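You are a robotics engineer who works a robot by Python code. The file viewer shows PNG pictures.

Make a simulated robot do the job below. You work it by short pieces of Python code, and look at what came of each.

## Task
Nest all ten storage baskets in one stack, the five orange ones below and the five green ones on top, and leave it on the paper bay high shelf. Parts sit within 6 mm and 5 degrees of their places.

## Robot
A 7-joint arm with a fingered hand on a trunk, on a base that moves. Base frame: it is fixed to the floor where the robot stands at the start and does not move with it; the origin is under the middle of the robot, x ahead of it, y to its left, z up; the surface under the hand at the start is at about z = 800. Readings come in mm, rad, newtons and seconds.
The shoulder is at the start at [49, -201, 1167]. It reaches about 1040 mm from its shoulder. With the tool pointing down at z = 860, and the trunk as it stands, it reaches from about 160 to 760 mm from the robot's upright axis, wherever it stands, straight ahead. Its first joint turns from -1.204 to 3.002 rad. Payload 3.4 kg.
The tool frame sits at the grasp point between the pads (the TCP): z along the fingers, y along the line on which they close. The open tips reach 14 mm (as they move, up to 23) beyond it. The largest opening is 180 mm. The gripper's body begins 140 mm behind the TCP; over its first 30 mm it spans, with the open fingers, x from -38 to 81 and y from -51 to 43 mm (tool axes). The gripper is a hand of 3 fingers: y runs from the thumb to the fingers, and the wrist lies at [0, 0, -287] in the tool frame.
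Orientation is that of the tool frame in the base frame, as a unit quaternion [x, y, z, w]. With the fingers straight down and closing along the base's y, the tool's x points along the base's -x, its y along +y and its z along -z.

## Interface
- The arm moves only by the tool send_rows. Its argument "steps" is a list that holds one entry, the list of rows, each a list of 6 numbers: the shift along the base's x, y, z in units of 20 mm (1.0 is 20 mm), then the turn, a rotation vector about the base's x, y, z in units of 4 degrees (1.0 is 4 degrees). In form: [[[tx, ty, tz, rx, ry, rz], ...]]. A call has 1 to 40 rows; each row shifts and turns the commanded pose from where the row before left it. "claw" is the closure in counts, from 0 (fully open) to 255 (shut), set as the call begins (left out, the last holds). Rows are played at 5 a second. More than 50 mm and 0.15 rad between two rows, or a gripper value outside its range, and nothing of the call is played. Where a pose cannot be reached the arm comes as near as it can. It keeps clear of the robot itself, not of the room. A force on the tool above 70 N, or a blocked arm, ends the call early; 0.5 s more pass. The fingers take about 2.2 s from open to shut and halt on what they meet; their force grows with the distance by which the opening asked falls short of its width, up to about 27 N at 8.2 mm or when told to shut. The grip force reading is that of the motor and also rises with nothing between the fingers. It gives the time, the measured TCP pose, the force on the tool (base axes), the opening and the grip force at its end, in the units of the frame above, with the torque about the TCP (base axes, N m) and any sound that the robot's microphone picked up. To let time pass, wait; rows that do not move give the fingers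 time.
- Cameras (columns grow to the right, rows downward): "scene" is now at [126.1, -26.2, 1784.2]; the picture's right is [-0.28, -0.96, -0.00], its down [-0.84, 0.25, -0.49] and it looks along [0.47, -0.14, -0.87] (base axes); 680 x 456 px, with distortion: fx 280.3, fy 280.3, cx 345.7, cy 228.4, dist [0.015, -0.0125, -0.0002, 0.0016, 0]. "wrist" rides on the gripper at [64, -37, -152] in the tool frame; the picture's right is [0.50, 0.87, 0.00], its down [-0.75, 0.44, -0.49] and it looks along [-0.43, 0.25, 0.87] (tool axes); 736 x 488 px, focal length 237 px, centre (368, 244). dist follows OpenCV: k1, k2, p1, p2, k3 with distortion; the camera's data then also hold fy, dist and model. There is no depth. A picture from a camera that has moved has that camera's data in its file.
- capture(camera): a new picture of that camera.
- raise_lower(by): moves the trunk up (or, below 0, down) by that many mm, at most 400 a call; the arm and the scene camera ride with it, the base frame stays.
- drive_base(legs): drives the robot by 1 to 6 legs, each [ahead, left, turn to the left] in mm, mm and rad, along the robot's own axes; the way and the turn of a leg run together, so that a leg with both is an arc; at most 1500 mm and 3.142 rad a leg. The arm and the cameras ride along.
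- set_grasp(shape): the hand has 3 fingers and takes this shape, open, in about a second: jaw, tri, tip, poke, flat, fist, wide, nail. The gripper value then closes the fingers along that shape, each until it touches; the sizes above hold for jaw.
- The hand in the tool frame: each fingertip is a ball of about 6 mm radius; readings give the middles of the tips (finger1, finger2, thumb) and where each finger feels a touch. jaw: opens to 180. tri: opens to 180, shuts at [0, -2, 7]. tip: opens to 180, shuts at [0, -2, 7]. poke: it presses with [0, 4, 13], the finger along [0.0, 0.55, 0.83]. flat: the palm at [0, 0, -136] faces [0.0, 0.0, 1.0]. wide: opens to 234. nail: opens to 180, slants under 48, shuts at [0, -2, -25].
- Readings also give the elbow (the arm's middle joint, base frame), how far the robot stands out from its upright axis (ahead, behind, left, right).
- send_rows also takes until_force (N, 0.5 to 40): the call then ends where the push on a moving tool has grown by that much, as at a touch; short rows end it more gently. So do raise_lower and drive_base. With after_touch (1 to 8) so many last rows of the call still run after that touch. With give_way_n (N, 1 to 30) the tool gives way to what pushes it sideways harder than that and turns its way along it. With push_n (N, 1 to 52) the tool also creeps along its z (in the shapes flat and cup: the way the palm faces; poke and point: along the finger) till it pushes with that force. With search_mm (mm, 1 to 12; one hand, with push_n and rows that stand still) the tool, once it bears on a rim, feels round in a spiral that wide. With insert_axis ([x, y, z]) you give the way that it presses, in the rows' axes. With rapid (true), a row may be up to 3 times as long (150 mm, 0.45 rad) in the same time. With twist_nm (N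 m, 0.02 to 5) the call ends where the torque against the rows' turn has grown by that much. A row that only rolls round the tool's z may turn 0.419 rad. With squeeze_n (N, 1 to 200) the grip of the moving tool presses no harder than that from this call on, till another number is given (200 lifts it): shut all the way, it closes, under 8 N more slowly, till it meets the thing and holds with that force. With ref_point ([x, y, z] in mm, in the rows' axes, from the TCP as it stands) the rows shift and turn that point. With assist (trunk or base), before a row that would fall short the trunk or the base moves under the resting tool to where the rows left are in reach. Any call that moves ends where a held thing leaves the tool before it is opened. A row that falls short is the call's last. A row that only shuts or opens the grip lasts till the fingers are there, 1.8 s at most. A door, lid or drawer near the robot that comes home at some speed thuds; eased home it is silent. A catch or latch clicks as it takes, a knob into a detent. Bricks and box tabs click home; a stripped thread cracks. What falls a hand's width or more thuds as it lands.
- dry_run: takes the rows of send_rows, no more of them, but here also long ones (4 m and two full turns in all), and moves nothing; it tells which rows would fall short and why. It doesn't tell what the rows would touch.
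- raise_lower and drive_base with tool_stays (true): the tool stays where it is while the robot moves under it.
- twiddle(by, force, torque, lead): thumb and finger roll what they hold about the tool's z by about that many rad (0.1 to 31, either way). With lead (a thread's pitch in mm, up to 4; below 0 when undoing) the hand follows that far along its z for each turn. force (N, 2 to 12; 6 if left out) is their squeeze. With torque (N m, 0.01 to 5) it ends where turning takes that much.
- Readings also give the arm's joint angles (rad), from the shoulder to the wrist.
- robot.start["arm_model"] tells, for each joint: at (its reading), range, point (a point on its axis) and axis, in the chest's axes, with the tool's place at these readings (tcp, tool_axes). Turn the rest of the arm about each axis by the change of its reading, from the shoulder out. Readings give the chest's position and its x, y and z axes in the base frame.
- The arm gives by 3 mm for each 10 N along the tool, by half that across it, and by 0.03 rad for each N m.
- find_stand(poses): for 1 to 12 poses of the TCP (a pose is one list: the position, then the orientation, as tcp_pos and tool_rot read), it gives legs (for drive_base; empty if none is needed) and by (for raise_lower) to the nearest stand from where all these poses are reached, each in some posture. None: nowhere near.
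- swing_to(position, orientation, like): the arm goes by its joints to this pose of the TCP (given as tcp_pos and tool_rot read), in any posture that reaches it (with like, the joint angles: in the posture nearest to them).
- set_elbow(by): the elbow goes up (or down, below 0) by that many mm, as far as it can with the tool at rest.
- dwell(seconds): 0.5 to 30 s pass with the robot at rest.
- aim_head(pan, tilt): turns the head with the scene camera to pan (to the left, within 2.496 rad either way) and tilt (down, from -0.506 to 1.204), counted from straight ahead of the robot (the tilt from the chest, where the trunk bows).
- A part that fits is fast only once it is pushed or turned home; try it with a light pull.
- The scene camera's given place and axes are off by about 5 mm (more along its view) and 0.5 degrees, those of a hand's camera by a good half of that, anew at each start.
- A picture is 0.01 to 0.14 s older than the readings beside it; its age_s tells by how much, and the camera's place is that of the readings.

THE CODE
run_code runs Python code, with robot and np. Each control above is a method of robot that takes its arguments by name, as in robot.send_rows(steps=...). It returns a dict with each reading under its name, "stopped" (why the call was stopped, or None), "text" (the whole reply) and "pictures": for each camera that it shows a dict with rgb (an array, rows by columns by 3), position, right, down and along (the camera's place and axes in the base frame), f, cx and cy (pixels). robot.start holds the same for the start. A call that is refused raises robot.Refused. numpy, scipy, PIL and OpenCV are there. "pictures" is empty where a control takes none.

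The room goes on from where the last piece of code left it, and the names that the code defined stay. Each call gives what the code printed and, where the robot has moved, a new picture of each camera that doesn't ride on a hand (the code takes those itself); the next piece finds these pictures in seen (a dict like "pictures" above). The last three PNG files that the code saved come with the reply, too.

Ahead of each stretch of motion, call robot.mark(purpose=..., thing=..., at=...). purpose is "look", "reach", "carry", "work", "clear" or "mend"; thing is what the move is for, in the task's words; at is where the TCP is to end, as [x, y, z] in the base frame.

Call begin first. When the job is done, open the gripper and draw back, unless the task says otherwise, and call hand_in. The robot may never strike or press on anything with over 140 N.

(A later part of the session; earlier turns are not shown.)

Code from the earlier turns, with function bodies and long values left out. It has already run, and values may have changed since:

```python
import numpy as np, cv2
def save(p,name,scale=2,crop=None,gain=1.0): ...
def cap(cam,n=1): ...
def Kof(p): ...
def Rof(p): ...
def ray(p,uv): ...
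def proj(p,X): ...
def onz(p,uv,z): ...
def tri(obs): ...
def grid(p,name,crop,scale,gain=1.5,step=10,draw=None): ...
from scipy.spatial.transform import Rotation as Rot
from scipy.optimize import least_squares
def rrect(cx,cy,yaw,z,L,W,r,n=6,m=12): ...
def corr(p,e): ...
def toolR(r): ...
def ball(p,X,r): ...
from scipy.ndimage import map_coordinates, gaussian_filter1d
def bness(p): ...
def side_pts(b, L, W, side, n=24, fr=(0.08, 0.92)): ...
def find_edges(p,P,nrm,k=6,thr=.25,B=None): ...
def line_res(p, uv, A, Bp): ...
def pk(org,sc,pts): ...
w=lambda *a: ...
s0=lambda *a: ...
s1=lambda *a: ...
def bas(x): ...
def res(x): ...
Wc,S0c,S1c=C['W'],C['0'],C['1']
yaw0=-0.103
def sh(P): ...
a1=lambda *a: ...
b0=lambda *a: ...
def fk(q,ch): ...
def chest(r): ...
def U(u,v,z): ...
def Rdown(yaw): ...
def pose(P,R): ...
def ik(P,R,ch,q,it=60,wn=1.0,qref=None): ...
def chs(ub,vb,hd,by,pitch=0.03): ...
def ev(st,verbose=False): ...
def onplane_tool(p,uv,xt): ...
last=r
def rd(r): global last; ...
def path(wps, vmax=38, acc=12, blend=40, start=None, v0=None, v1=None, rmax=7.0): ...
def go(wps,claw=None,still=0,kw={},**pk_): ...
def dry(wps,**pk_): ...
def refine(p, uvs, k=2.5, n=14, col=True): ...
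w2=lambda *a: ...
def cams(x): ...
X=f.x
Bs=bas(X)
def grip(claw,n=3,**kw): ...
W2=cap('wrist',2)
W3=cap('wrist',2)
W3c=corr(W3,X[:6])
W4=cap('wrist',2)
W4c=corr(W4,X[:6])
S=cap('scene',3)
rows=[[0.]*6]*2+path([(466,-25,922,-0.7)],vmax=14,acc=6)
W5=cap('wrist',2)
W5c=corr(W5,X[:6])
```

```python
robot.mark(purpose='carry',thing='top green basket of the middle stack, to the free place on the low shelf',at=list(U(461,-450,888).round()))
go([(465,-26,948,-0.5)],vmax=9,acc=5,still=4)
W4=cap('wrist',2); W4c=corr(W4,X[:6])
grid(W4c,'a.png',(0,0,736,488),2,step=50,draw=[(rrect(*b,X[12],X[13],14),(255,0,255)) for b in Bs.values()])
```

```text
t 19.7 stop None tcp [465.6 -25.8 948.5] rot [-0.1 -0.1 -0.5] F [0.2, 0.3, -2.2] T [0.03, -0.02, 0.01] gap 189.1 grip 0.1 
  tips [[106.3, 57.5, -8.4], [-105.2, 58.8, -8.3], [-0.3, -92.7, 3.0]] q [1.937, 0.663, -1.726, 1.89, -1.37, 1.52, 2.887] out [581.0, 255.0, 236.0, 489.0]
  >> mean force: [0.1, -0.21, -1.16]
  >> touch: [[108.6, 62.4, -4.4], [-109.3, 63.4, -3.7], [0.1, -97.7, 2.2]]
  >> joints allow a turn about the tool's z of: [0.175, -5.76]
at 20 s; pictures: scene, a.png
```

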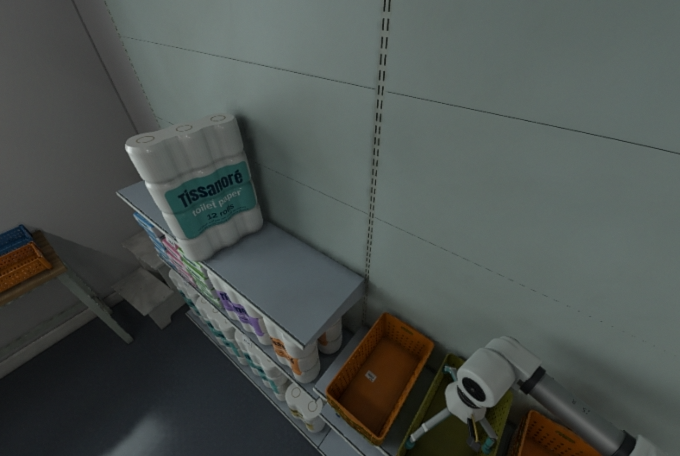

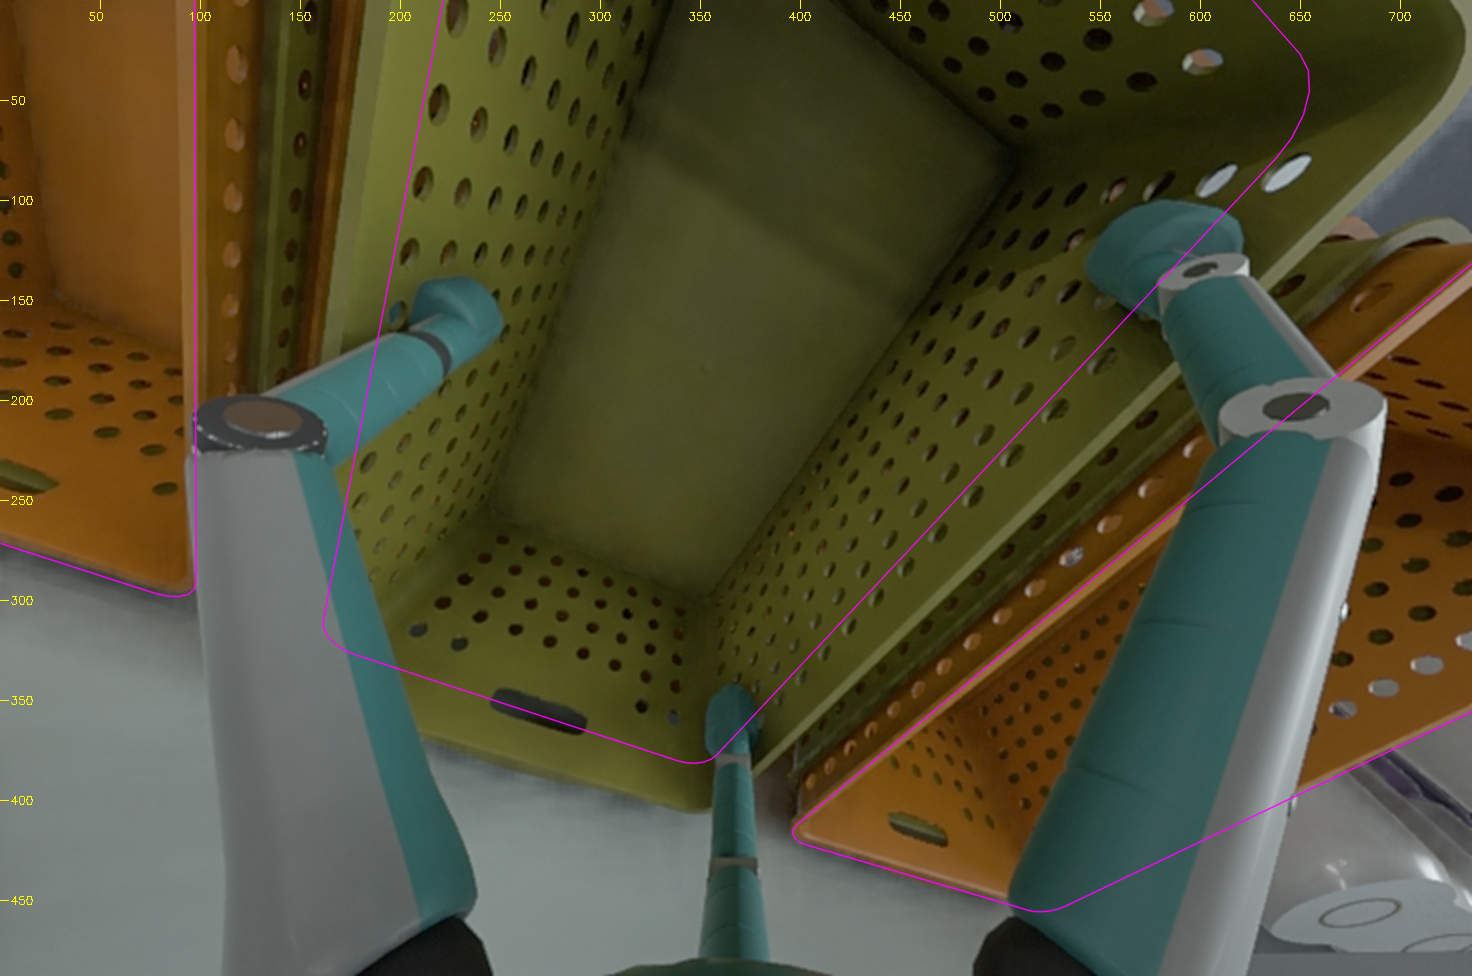

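```python
Wa=cap('wrist',2)
rd(robot.dwell(seconds=2))
Wb=cap('wrist',2)
def flow(A,B,boxes):
    ga=A['rgb'].mean(2).astype(np.float32); gb=B['rgb'].mean(2).astype(np.float32); o=[]
    for (x0,y0,x1,y1) in boxes:
        M=np.eye(2,3,dtype=np.float32)
        try:
            _,M=cv2.findTransformECC(ga[y0:y1,x0:x1],gb[y0:y1,x0:x1],M,cv2.MOTION_TRANSLATION,(3,100,1e-5),None,3); o.append(M[:,2].round(2))
        except Exception as e: o.append(None)
    return o
BX=[(200,10,280,110),(470,10,610,75),(240,280,340,375),(440,185,520,270)]
print(flow(W4,Wa,BX)); print(flow(Wa,Wb,BX))
```

```text
t 24.2 stop None tcp [465.6 -25.8 948.4] rot [-0.  -0.1 -0.5] F [-0.9, 0.0, -1.2] T [0.01, 0.01, -0.01] gap 187.6 grip 0.1 
  tips [[104.1, 56.5, -8.4], [-103.8, 58.1, -8.0], [-0.1, -93.4, 3.1]] q [1.937, 0.663, -1.726, 1.89, -1.37, 1.52, 2.887] out [579.0, 255.0, 236.0, 489.0]
  >> mean force: [0.03, 0.02, -1.44]
  >> touch: [[107.7, 62.9, -2.9], [-106.9, 63.9, -2.5], [0.0, -98.8, -0.1]]
[array([-1.01, -0.73], dtype=float32), array([-3.56, -0.37], dtype=float32), array([-0.24, -1.05], dtype=float32), array([-1.72, -2.  ], dtype=float32)]
[array([0.19, 0.02], dtype=float32), array([-0.89,  0.55], dtype=float32), array([-0.17,  0.07], dtype=float32), array([-0.28, -0.16], dtype=float32)]
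at 24 s; pictures: scene
```

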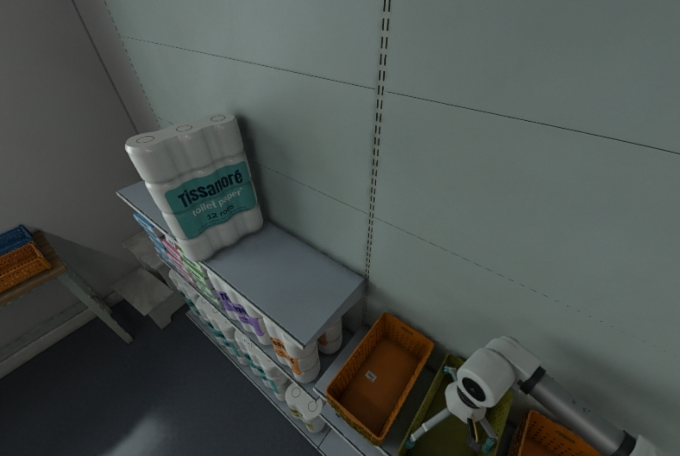

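```python
from scipy.ndimage import gaussian_filter
BL,BW,BT=308.6,180.6,5.3
def rimlocal(L,W,r,step=6.):
    P=rrect(0,0,0,0,L,W,r,n=5,m=0); out=[];nr=[]
    for a,b in zip(P[:-1],P[1:]):
        l=np.linalg.norm(b-a)
        if l<1e-6: continue
        n=max(1,int(l/step)); t=(b-a)/l
        for f in (np.arange(n)+.5)/n: out.append(a+(b-a)*f); nr.append([t[1],-t[0],0])
    return np.array(out),np.array(nr)
Po,No=rimlocal(BL,BW,15); Pi,Ni=rimlocal(BL-2*BT,BW-2*BT,10)
keep=~((np.abs(Po[:,0])>BL/2-1)&(np.abs(Po[:,1])<55)&(Po[:,0]<0)); Po,No=Po[keep],No[keep]
def bT(b):  # b=(u,v,z,yaw,rx,ry) shelf axes, degrees; rx,ry about the basket's own axes
    R=Rot.from_euler('z',yaw0+np.radians(b[3])).as_matrix()@Rot.from_rotvec(np.radians([b[4],b[5],0])).as_matrix(); return U(*b[:3]),R
def bpts(b,P): t,R=bT(b); return P@R.T+t
def fitrim(p,b0,sig=(8,8,8,3,3,3),ks=(12,7,4,2.5),inner=True,occl=None):
    I=p['rgb'].astype(float); I=255*(I/255)**.6; I=np.stack([gaussian_filter(I[...,c],.7) for c in range(3)],-1); H,W_=I.shape[:2]
    A=p['rgb'].astype(float); B=bness(p); teal=(A[...,2]>A[...,0]*1.25+3)&(A[...,1]>A[...,0]*1.25+3)
    teal=cv2.dilate(cv2.morphologyEx(teal.astype(np.uint8),cv2.MORPH_OPEN,np.ones((5,5))),np.ones((7,7)))>0
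    b=np.array(b0,float); b0=b.copy()
    for k in ks:
        sets=[(Po,No,1)]+([(Pi,Ni,0)] if inner and k<=4 else []); PP=[];QQ=[];NN=[];WW=[]
        for P,N,outer in sets:
            Xw=bpts(b,P); ok=(Xw-p['position'])@p['along']>20
            if occl is not None: ok&=~occl(Xw)
            P,N,Xw=P[ok],N[ok],Xw[ok]
            uv=proj(p,Xw); tt=proj(p,bpts(b,P+np.c_[-N[:,1],N[:,0],0*N[:,0]]))-uv; tt/=np.linalg.norm(tt,axis=1)[:,None]; n=np.c_[tt[:,1],-tt[:,0]]
            n*=np.sign(((proj(p,bpts(b,P+N))-uv)*n).sum(1))[:,None]
            ss=np.arange(-k,k+.01,.25)
            for Pl,q,m,t_ in zip(P,uv,n,tt):
                if not(3<q[0]<W_-4 and 3<q[1]<H-4) or teal[int(q[1]),int(q[0])]: continue
                qi=np.clip(q-m*(k+1),0,[W_-1,H-1]).astype(int)
                if B[qi[1],qi[0]]<.3: continue
                prof=0
                for dt in (-1.5,0,1.5):
                    xy=q+t_*dt+np.outer(ss,m); prof=prof+np.array([map_coordinates(I[...,c],[xy[:,1],xy[:,0]],order=1,mode='nearest') for c in range(3)])
                G=np.gradient(prof/3,axis=1)*4; g=np.linalg.norm(G,axis=0)
                if not outer: g=np.maximum(G.sum(0),0)/1.7
                i=int(np.argmax(g*np.exp(-.5*(ss/k/1.2)**2)))
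                if 0<i<len(ss)-1 and g[i]>2.5: PP.append(Pl);QQ.append(q+ss[i]*m);NN.append(m);WW.append(min(1,g[i]/10)*(1 if outer else .6))
        PP,QQ,NN,WW=map(np.array,(PP,QQ,NN,WW))
        fn=lambda x: np.r_[((proj(p,bpts(x,PP))-QQ)*NN).sum(1)*WW,(x-b0)/np.array(sig)*1.0]
        f=least_squares(fn,b,loss='cauchy',f_scale=max(.5,k/5)); b=f.x
    e=np.abs(((proj(p,bpts(b,PP))-QQ)*NN).sum(1))
    return b,(len(e),int((e<1).sum()))
def rimdraw(b,col=(255,0,255),bottom=False):
    o=[(bpts(b,rrect(0,0,0,0,BL,BW,15)),col),(bpts(b,rrect(0,0,0,0,BL-2*BT,BW-2*BT,10)),col)]
    if bottom: o.append((bpts(b,rrect(0,0,0,-116,BL-36,BW-36,6)),col))
    return o
EW=np.array([-1.5,0,0,X[3],X[4],X[5]])
for nm,p,b0 in [('W2',W2,(467,-48,960,-.8,0,0)),('W5',W5,(467,-49,960,-.8,0,0)),('W4',W4,(467,-44,985,-.8,0,0)),('Wa',Wa,(467,-44,985,-.8,0,0)),('Wb',Wb,(467,-44,985,-.8,0,0))]:
    pc=corr(p,EW); b,q=fitrim(pc,b0); print(nm,b.round(1),q)
grid(pc,'a.png',(0,0,736,488),2,step=50,draw=rimdraw(b,bottom=True))
```

```text
W2 [468.7 -45.7 960.8  -1.2  -2.4   0.1] (127, 105)
W5 [468.5 -45.1 961.5  -0.5  -3.9   0.2] (124, 101)
W4 [465.6 -41.8 986.5  -0.6  -3.2   0.3] (122, 100)
Wa [464.6 -42.2 985.4  -0.6  -3.6   0.3] (121, 109)
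Wb [464.4 -42.1 985.3  -0.6  -3.8   0.1] (128, 109)
at 24 s; pictures: a.png
```

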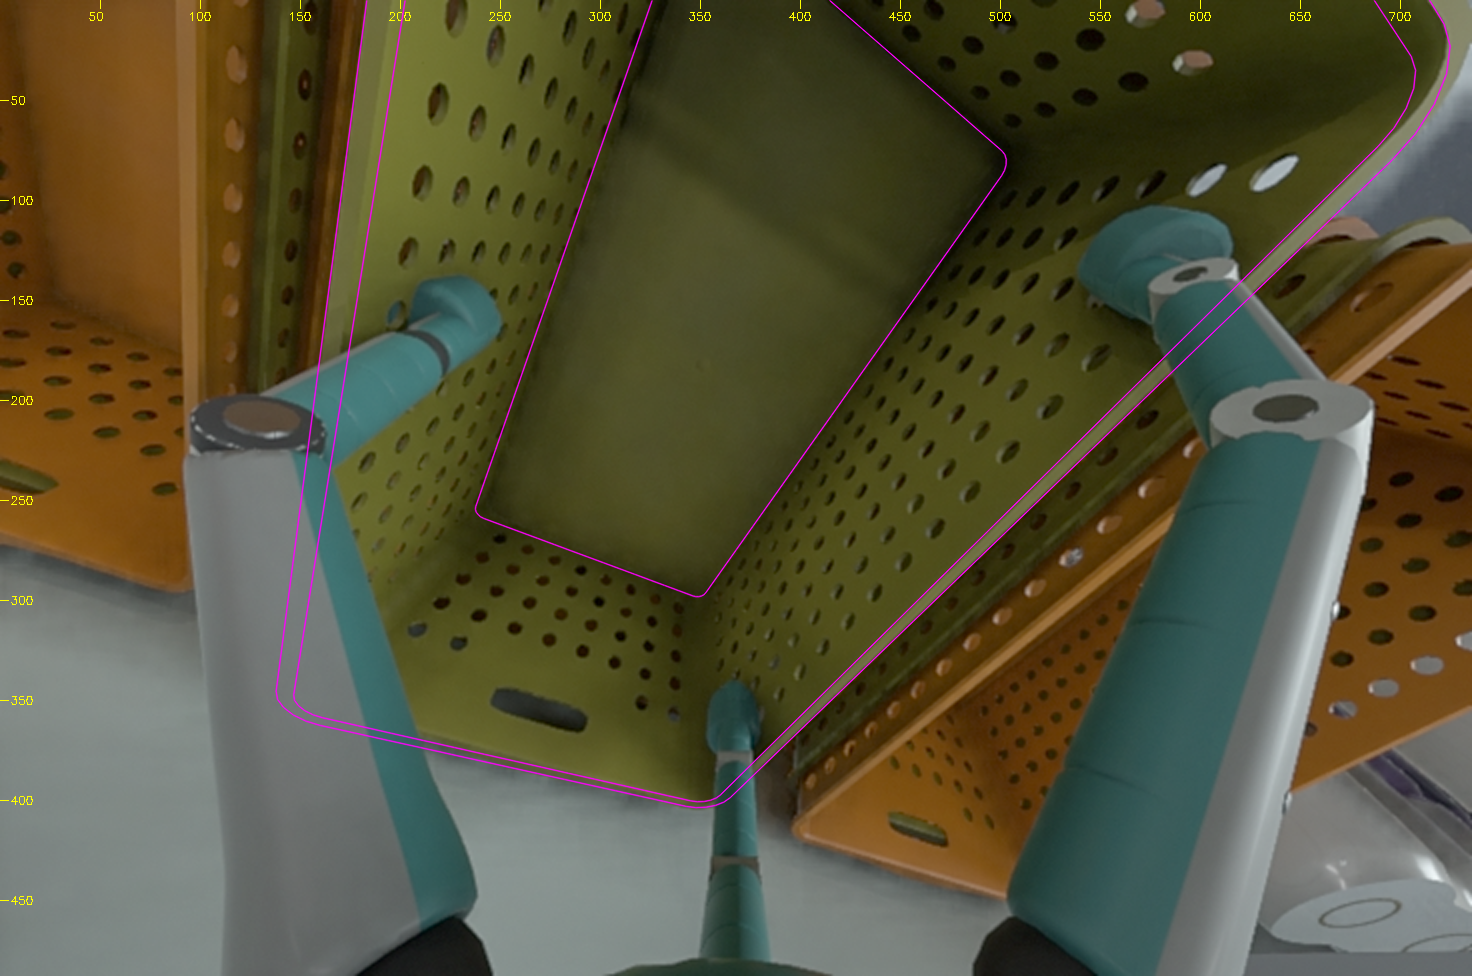

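```python
robot.mark(purpose='carry',thing='top green basket of the middle stack, to the free place on the low shelf',at=list(U(462,-457,882).round()))
go([(457,-26,1068,-0.5,35),(455,-457,1068,0,35),(461,-457,897,0)],vmax=36,acc=9)
if last['stopped'] is None and 'touch' in last:
    go([(461.5,-457,874,0)],vmax=3,acc=6,kw=dict(until_force=2.5))
W6=cap('wrist',2); pc=corr(W6,EW); P=sh(np.array(last['tcp_pos']))
b,q=fitrim(pc,(P[0],P[1]-17,P[2]+37,0,0,0),sig=(8,8,8,3,.3,.3)); print(b.round(1),q)
grid(pc,'a.png',(0,0,736,488),2,step=50,draw=rimdraw(b,bottom=True))
```

```text
t 29.7 stop None tcp [ 462. -456.  895.] rot [0.  0.  0.3] F [0.7, -0.4, -1.8] T [0.01, -0.01, -0.01] gap 186.6 grip 0.0 
  tips [[103.5, 57.6, -8.8], [-102.6, 58.2, -7.8], [0.2, -91.8, 2.5]] q [1.792, 1.613, -1.628, 1.78, -1.571, 1.637, 1.838] out [529.0, 256.0, 236.0, 655.0]
  >> touch: [[105.4, 63.8, -3.2], [-106.2, 65.3, -3.1], [-1.5, -98.1, -1.6]]
  >> joints allow a turn about the tool's z of: [1.047, -4.712]
t 31.8 stop stopped in row 8: the force on the tool changed by as much as was asked; the commanded pose now lies on the row's line, as far along as the tool got tcp [ 460.9 -456.9  882.4] rot [-0.3  0.2 -0.2] F [-0.6, 0.2, -0.1] T [0.05, 0.1, 0.04] gap 186.3 grip 0.1 
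  tips [[104.1, 58.3, -7.8], [-102.2, 59.9, -7.1], [-0.3, -91.6, 3.7]] q [1.768, 1.614, -1.635, 1.784, -1.578, 1.607, 1.847] out [528.0, 256.0, 236.0, 654.0]
  >> touch: [[106.8, 64.0, -2.5], [-105.3, 66.0, -3.2], [-1.0, -97.6, -3.1]]
  >> joints allow a turn about the tool's z of: [1.047, -4.712]
  >> stopped in row 8: the force on the tool changed by as much as was asked; the commanded pose now lies on the row's line, as far along as the tool got
[ 456.6 -474.   918.8   -0.2   -2.1   -0.1] (137, 111)
at 32 s; pictures: scene, a.png
```

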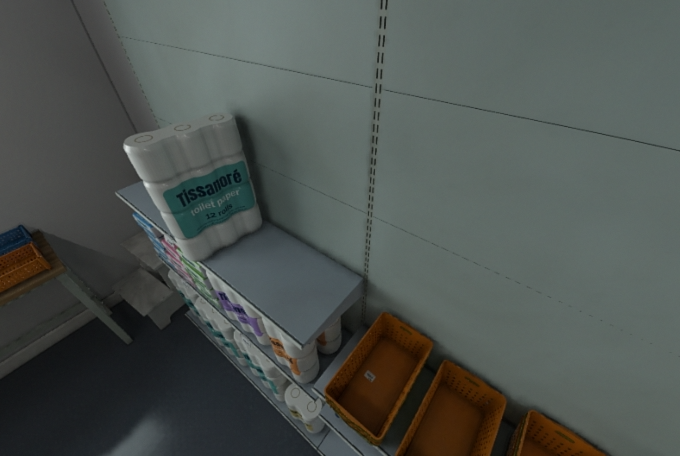

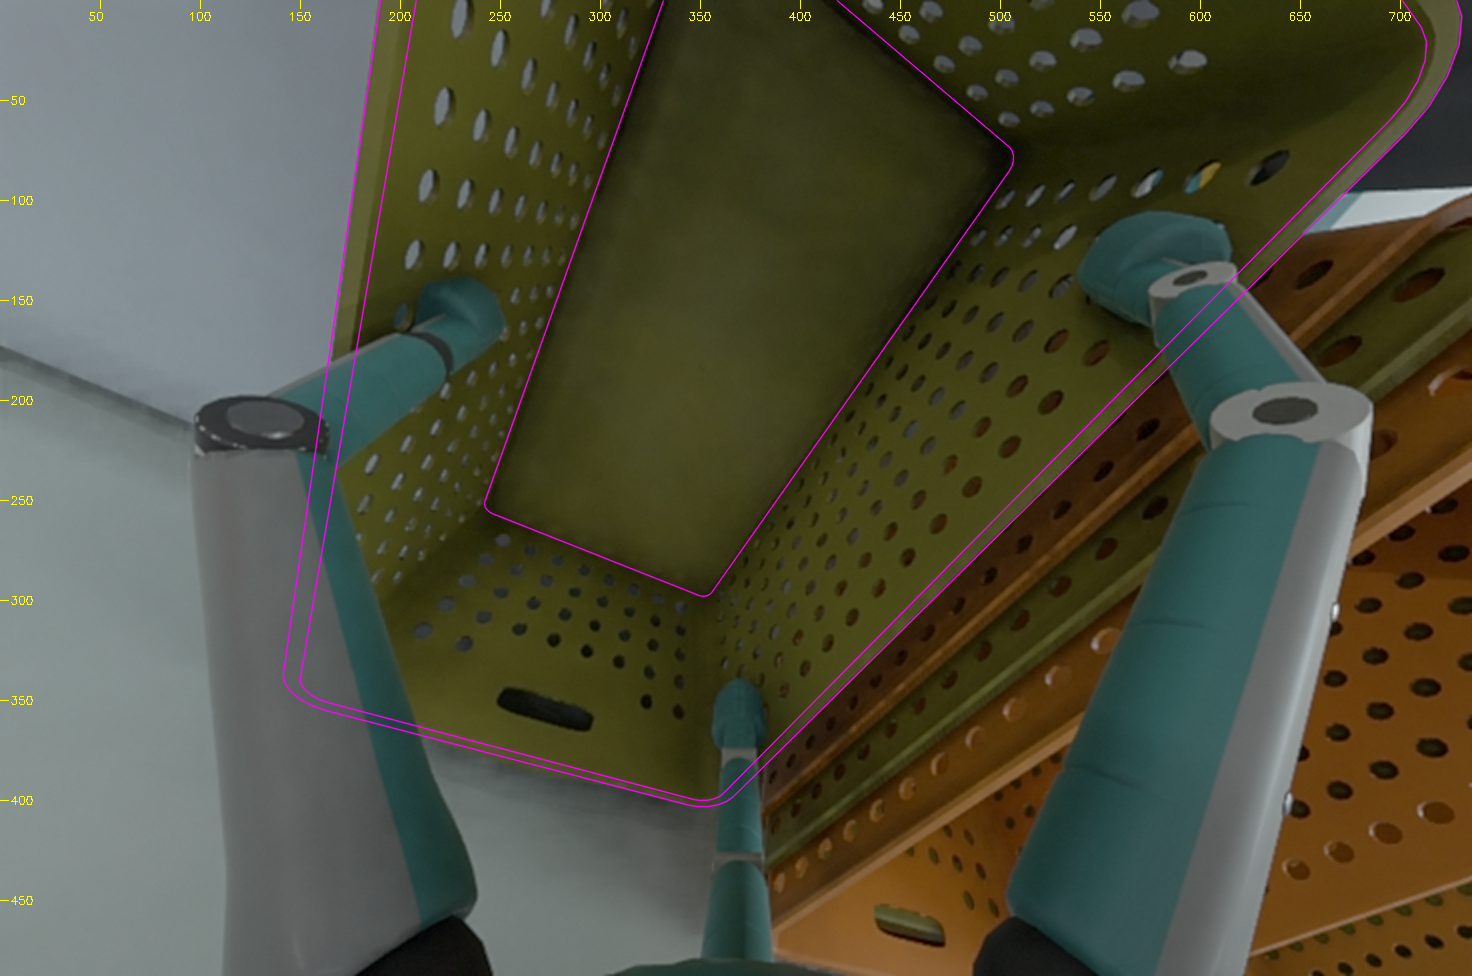

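```python
def release_rows(yawdeg,up,shift=7.):
    d=Rdown(yaw0+np.radians(yawdeg))[:,1]*shift/20
    return [list(map(float,np.r_[d*.5,0,0,0])),list(map(float,np.r_[d*.5,0,0,0])),[0.]*6]+[[0,0,z/20,0,0,0] for z in up]
robot.mark(purpose='clear',thing='green basket on the low shelf',at=list(U(461,-450,950).round()))
rd(robot.send_rows(steps=[release_rows(0,[8,16,24,20])],claw=85))
W7=cap('wrist',2); pc=corr(W7,EW)
bT0,q=fitrim(pc,(457,-474,919,0,0,0),sig=(8,8,8,3,.3,.3)); print(bT0.round(1),q)
grid(pc,'a.png',(0,0,736,488),2,step=50,draw=rimdraw(bT0,bottom=True))
robot.mark(purpose='reach',thing='top orange basket of the right stack',at=list(U(450,-170,1190).round()))
r=rd(robot.raise_lower(by=240)); print(r['chest position'],r['chest axes'],r['robot x, y, heading'],r['trunk travel left (down, up)'])
```

```text
t 34.2 stop None tcp [ 460.3 -449.5  950.7] rot [-0.2  0.2 -0.2] F [-0.1, 1.0, -0.2] T [0.02, 0.0, 0.02] gap 156.4 grip 0.0 
  tips [[73.4, 42.4, 6.4], [-72.7, 42.4, 6.6], [-0.2, -83.7, 7.0]] q [1.82, 1.585, -1.511, 1.775, -1.539, 1.778, 1.869] out [503.0, 256.0, 236.0, 654.0]
  >> joints allow a turn about the tool's z of: [1.047, -4.712]
[ 458.2 -472.9  916.2   -0.9   -0.    -0. ] (178, 138)
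t 38.6 stop None tcp [ 460.3 -450.8 1189.7] rot [-0.3  0.4 -0.2] F [-0.4, 0.1, 1.0] T [0.02, 0.0, 0.0] gap 156.4 grip 0.1 
  tips [[73.4, 42.4, 6.4], [-72.7, 42.4, 6.6], [-0.2, -83.7, 7.0]] q [1.587, 1.51, -1.381, 1.695, -1.555, 1.78, 1.862] out [503.0, 256.0, 236.0, 653.0]
[2.0, -9.1, 1402.9] [[1.0, 0.0, -0.0026], [0.0, 1.0, 0.0063], [0.0026, -0.0063, 1.0]] [1.2, 3.2, 0.0] [-512.0, 31.0]
at 39 s; pictures: scene, a.png
```

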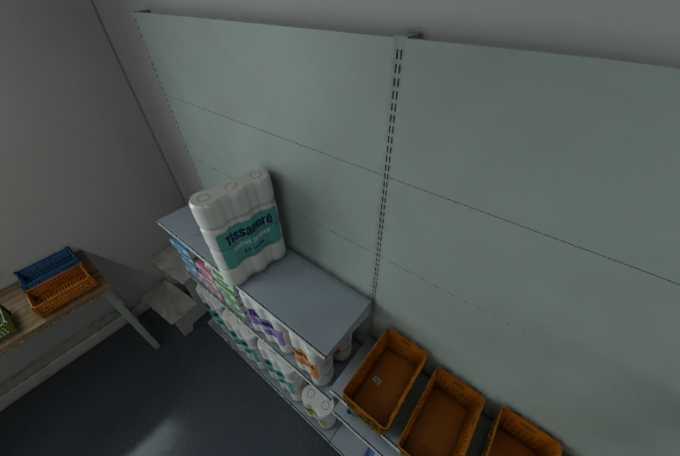

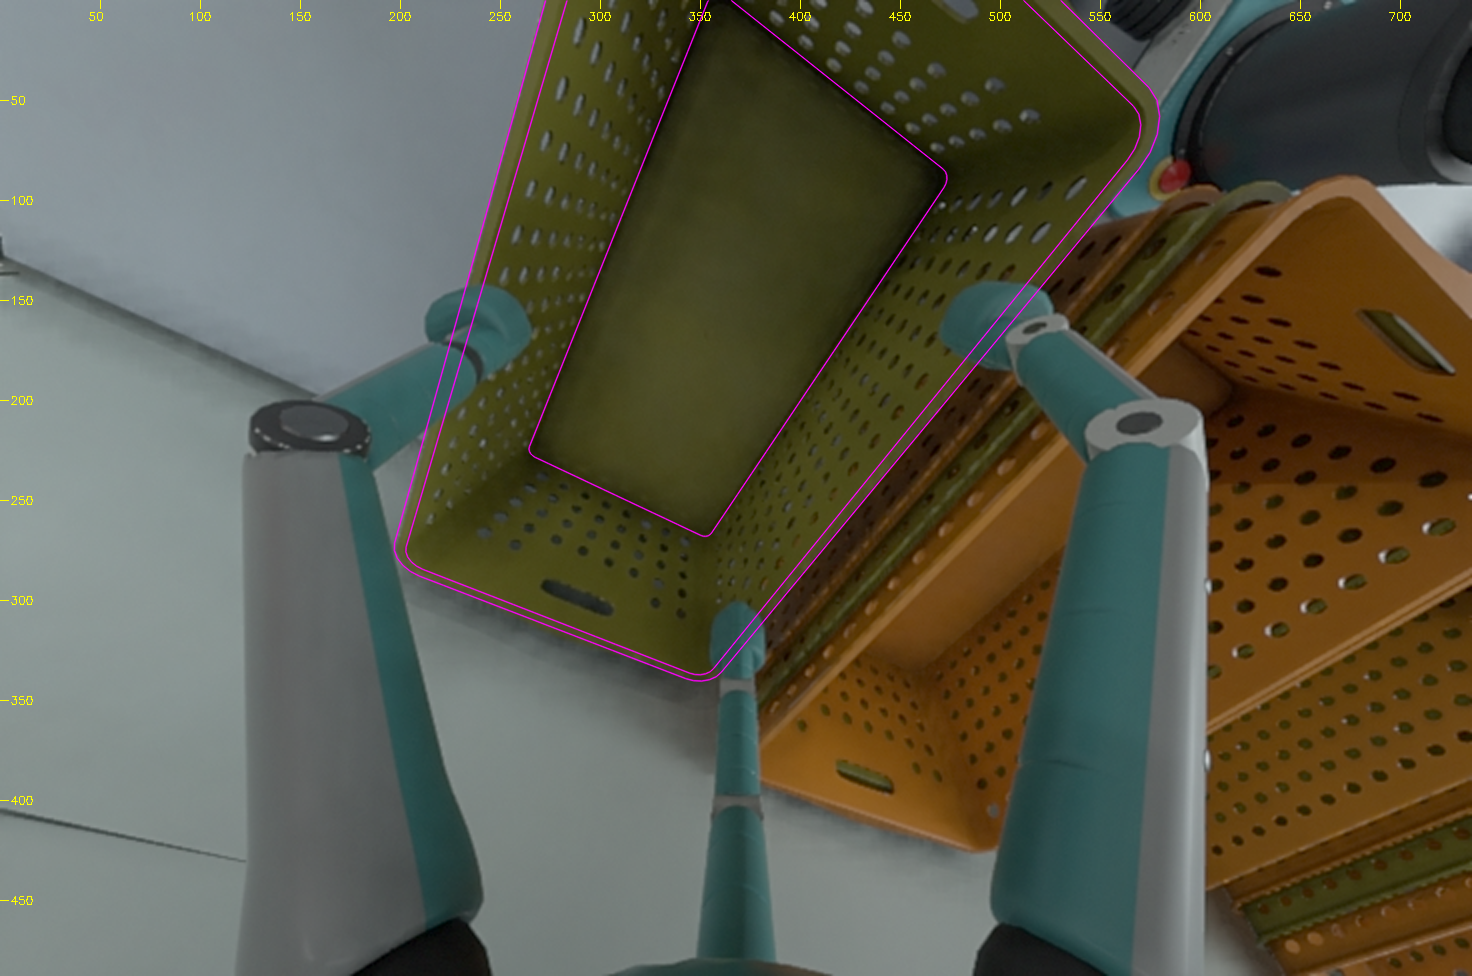

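```python
S2=cap('scene',5); S2c=corr(S2,X[6:12])
grid(S2c,'a.png',(180,270,480,456),5,draw=[(np.array([U(285,v,z) for v in np.linspace(-300,1500,30)]),c) for z,c in ((100,(255,0,0)),(400,(0,255,255)))])
for z in (150,300,450,600): print(z,[sh(onz(S0c,u,z)) for u in b0((1075,850),(1110,885),(1250,850))],[sh(onz(S1c,u,z)) for u in s1((120,850),(85,770))])
ch=(np.array(last['chest position'])+U(-8,280,0),chest(last)[1])
q=np.array(last['joint angles'])
for k in [('T',458,-450,882,0),('Tup',450,-450,1070,0),('R',465,-247,880,0),('L',465,200,880,0),('Lup',440,200,1180,0),('H0',484,520,1160,90),('H5',484,520,1390,90),('H9',484,520,1470,90)]:
    q,err,m,pts=ik(U(*k[1:4]),Rdown(yaw0+np.radians(k[4])),ch,q,it=60); print(k[0],q.round(2),round(err,1),round(m,2),sh(pts[3]))
```

```text
Traceback (most recent call last):
  File "code24", line 4, in <module>
    for z in (150,300,450,600): print(z,[sh(onz(S0c,u,z)) for u in b0((1075,850),(1110,885),(1250,850))],[sh(onz(S1c,u,z)) for u in s1((120,850),(85,770))])
                                                                   ~~^^^^^^^^^^^^^^^^^^^^^^^^^^^^^^^^^^
TypeError: 'tuple' object is not callable
at 39 s; pictures: a.png
```

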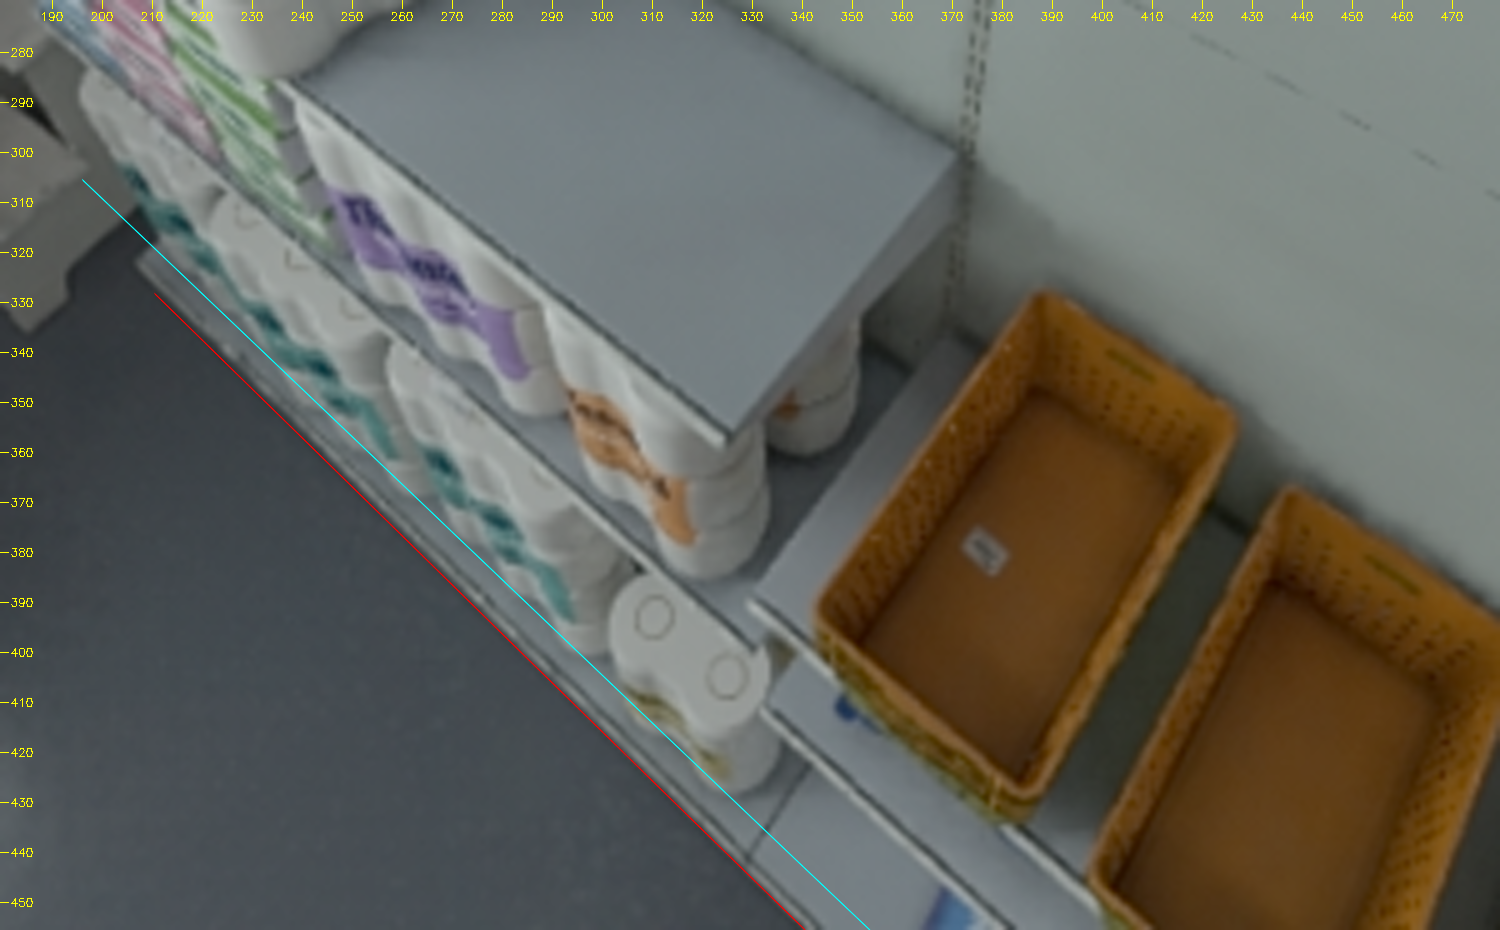

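```python
for dv in (260,280,300):
  ch=(np.array(last['chest position'])+U(-5,dv,0),chest(last)[1])
  q=np.array(last['joint angles']); print(dv)
  for k in [('T',458,-450,882,0),('Tup',450,-450,1070,0),('R',465,-247,880,0),('L',465,200,880,0),('Lup',440,200,1180,0),('H0',466,520,1160,90),('H5',466,520,1390,90),('H9',466,520,1470,90)]:
    q,err,m,pts=ik(U(*k[1:4]),Rdown(yaw0+np.radians(k[4])),ch,q,it=60); print('  ',k[0],q.round(2),round(err,1),round(m,2),sh(pts[3]))
```

```text
260
   T [ 0.94  1.31 -1.55  0.68 -1.18  1.08  0.95] 0.0 0.64 [ 177.3 -292.5 1324.7]
   Tup [ 1.33  1.53 -1.46  0.96 -1.51  1.46  1.1 ] 0.0 0.55 [ 120.  -318.9 1394. ]
   R [ 0.89  1.37 -1.39  1.35 -1.59  1.07  1.64] 0.0 0.94 [ 157.3 -302.9 1339.3]
   L [ 0.92  0.65 -1.27  1.64 -2.09  1.49  2.6 ] 0.0 0.4 [ 317.4 -122.7 1212.1]
   Lup [ 1.84  0.74 -1.74  1.88 -1.38  1.52  2.8 ] 0.0 0.2 [ 353.3 -146.1 1477.9]
   H0 [ 1.77 -0.11 -1.76  1.09 -1.3   1.48  1.28] 0.0 0.29 [ 396.7  170.4 1471.1]
   H5 [ 2.2  -0.21 -1.92  0.8  -0.81  1.69  1.04] 0.0 0.2 [ 327.2  195.8 1612.2]
   H9 [ 2.31 -0.32 -2.1   0.51 -0.59  1.86  0.88] 0.0 0.08 [ 292.4  231.8 1630.5]
280
   T [ 0.98  1.26 -1.66  0.55 -1.08  1.09  0.85] 0.0 0.52 [ 190.4 -265.4 1318.4]
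   Tup [ 1.43  1.5  -1.57  0.86 -1.49  1.46  1.03] 0.0 0.55 [ 129.8 -296.5 1393.8]
   R [ 0.87  1.38 -1.38  1.3  -1.56  1.06  1.58] 0.0 0.95 [ 154.9 -283.9 1340.1]
   L [ 0.92  0.7  -1.28  1.66 -2.07  1.47  2.59] 0.0 0.42 [ 311.6 -118.8 1219.7]
   Lup [ 1.88  0.79 -1.79  1.9  -1.37  1.5   2.76] 0.0 0.24 [ 340.6 -142.4 1484.7]
   H0 [ 1.79 -0.06 -1.78  1.16 -1.28  1.46  1.29] 0.0 0.34 [ 400.9  170.2 1478.7]
   H5 [ 2.23 -0.15 -1.94  0.9  -0.79  1.66  1.05] 0.0 0.26 [ 329.2  192.9 1623.1]
   H9 [ 2.34 -0.24 -2.08  0.65 -0.6   1.81  0.91] 0.0 0.16 [ 295.6  223.6 1646.1]
300
   T [ 1.01  1.2  -1.81  0.39 -0.91  1.12  0.73] 0.0 0.36 [ 207.6 -233.8 1306.7]
   Tup [ 1.5   1.47 -1.66  0.76 -1.46  1.46  0.95] 0.0 0.55 [ 142.1 -273.2 1394.1]
   R [ 0.86  1.38 -1.37  1.25 -1.53  1.06  1.52] 0.0 0.95 [ 153.3 -264.5 1340.3]
   L [ 0.93  0.75 -1.3   1.67 -2.05  1.44  2.56] 0.0 0.44 [ 305.6 -114.2 1228. ]
   Lup [ 1.92  0.83 -1.84  1.92 -1.36  1.49  2.72] 0.0 0.28 [ 327.2 -137.9 1490.3]
   H0 [ 1.81 -0.01 -1.8   1.23 -1.27  1.44  1.29] 0.0 0.39 [ 403.9  170.3 1485.5]
   H5 [ 2.25 -0.09 -1.96  0.98 -0.78  1.64  1.06] 0.0 0.31 [ 330.6  191.  1631.4]
   H9 [ 2.36 -0.17 -2.07  0.75 -0.61  1.78  0.92] 0.0 0.23 [ 297.6  218.5 1657.4]
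at 39 s; pictures: none, as the robot has not moved
```

```python
d=U(-5,295,0)
robot.mark(purpose='reach',thing='top orange basket of the right stack',at=list(U(455,-156,1190).round()))
r=rd(robot.drive_base(legs=[[float(d[0]),float(d[1]),0.0]])); print(r['chest position'],r['robot x, y, heading'])
robot.mark(purpose='look',thing='baskets and paper bay high shelf',at=r['tcp_pos'])
r=rd(robot.aim_head(pan=-0.25,tilt=1.1))
S3=cap('scene',5); S3c=corr(S3,X[6:12])
W8=cap('wrist',3); W8c=corr(W8,EW)
ST={'L':np.array([466,175,981,0,0,0.]),'M':np.array([466,-48,939,-.8,0,0]),'R':np.array([464,-273,960,-.4,0,0]),'T':np.array([458,-473,918,-.9,0,0])}
def shelfdraw(z=1080):
    return [(np.array([U(*a) for a in [(345,815,z),(345,355,z),(624,355,z),(624,815,z)]]),(0,255,255)),(np.array([U(*a) for a in [(343,-800,800),(343,350,800),(624,350,800),(624,-800,800)]]),(0,255,255))]
dr=sum([rimdraw(b)[:1] for b in ST.values()],[])
grid(S3c,'a.png',(130,120,560,340),3.5,step=20,draw=dr+shelfdraw())
grid(W8c,'b.png',(0,0,736,488),2,step=50,draw=dr)
```

```text
t 40.8 stop None tcp [ 455.  -164.  1188.7] rot [ 0.   0.1 -0.4] F [-1.0, 0.4, -0.3] T [0.01, -0.05, 0.02] gap 156.4 grip 0.0 
  tips [[73.4, 42.4, 6.4], [-72.7, 42.4, 6.6], [-0.2, -83.7, 7.0]] q [1.583, 1.517, -1.382, 1.682, -1.553, 1.773, 1.847] out [503.0, 264.0, 253.0, 654.0]
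[27.7, 283.8, 1401.9] [25.3, 292.5, -0.002]
t 42.3 stop None tcp [ 455.4 -158.4 1189.6] rot [-0.2  0.2 -0.3] F [-0.5, 0.1, -0.1] T [-0.01, 0.03, -0.01] gap 156.4 grip 0.1 
  tips [[73.4, 42.4, 6.4], [-72.7, 42.4, 6.6], [-0.2, -83.7, 7.0]] q [1.587, 1.513, -1.379, 1.693, -1.555, 1.778, 1.859] out [503.0, 264.0, 253.0, 653.0]
at 42 s; pictures: scene, a.png, b.png
```

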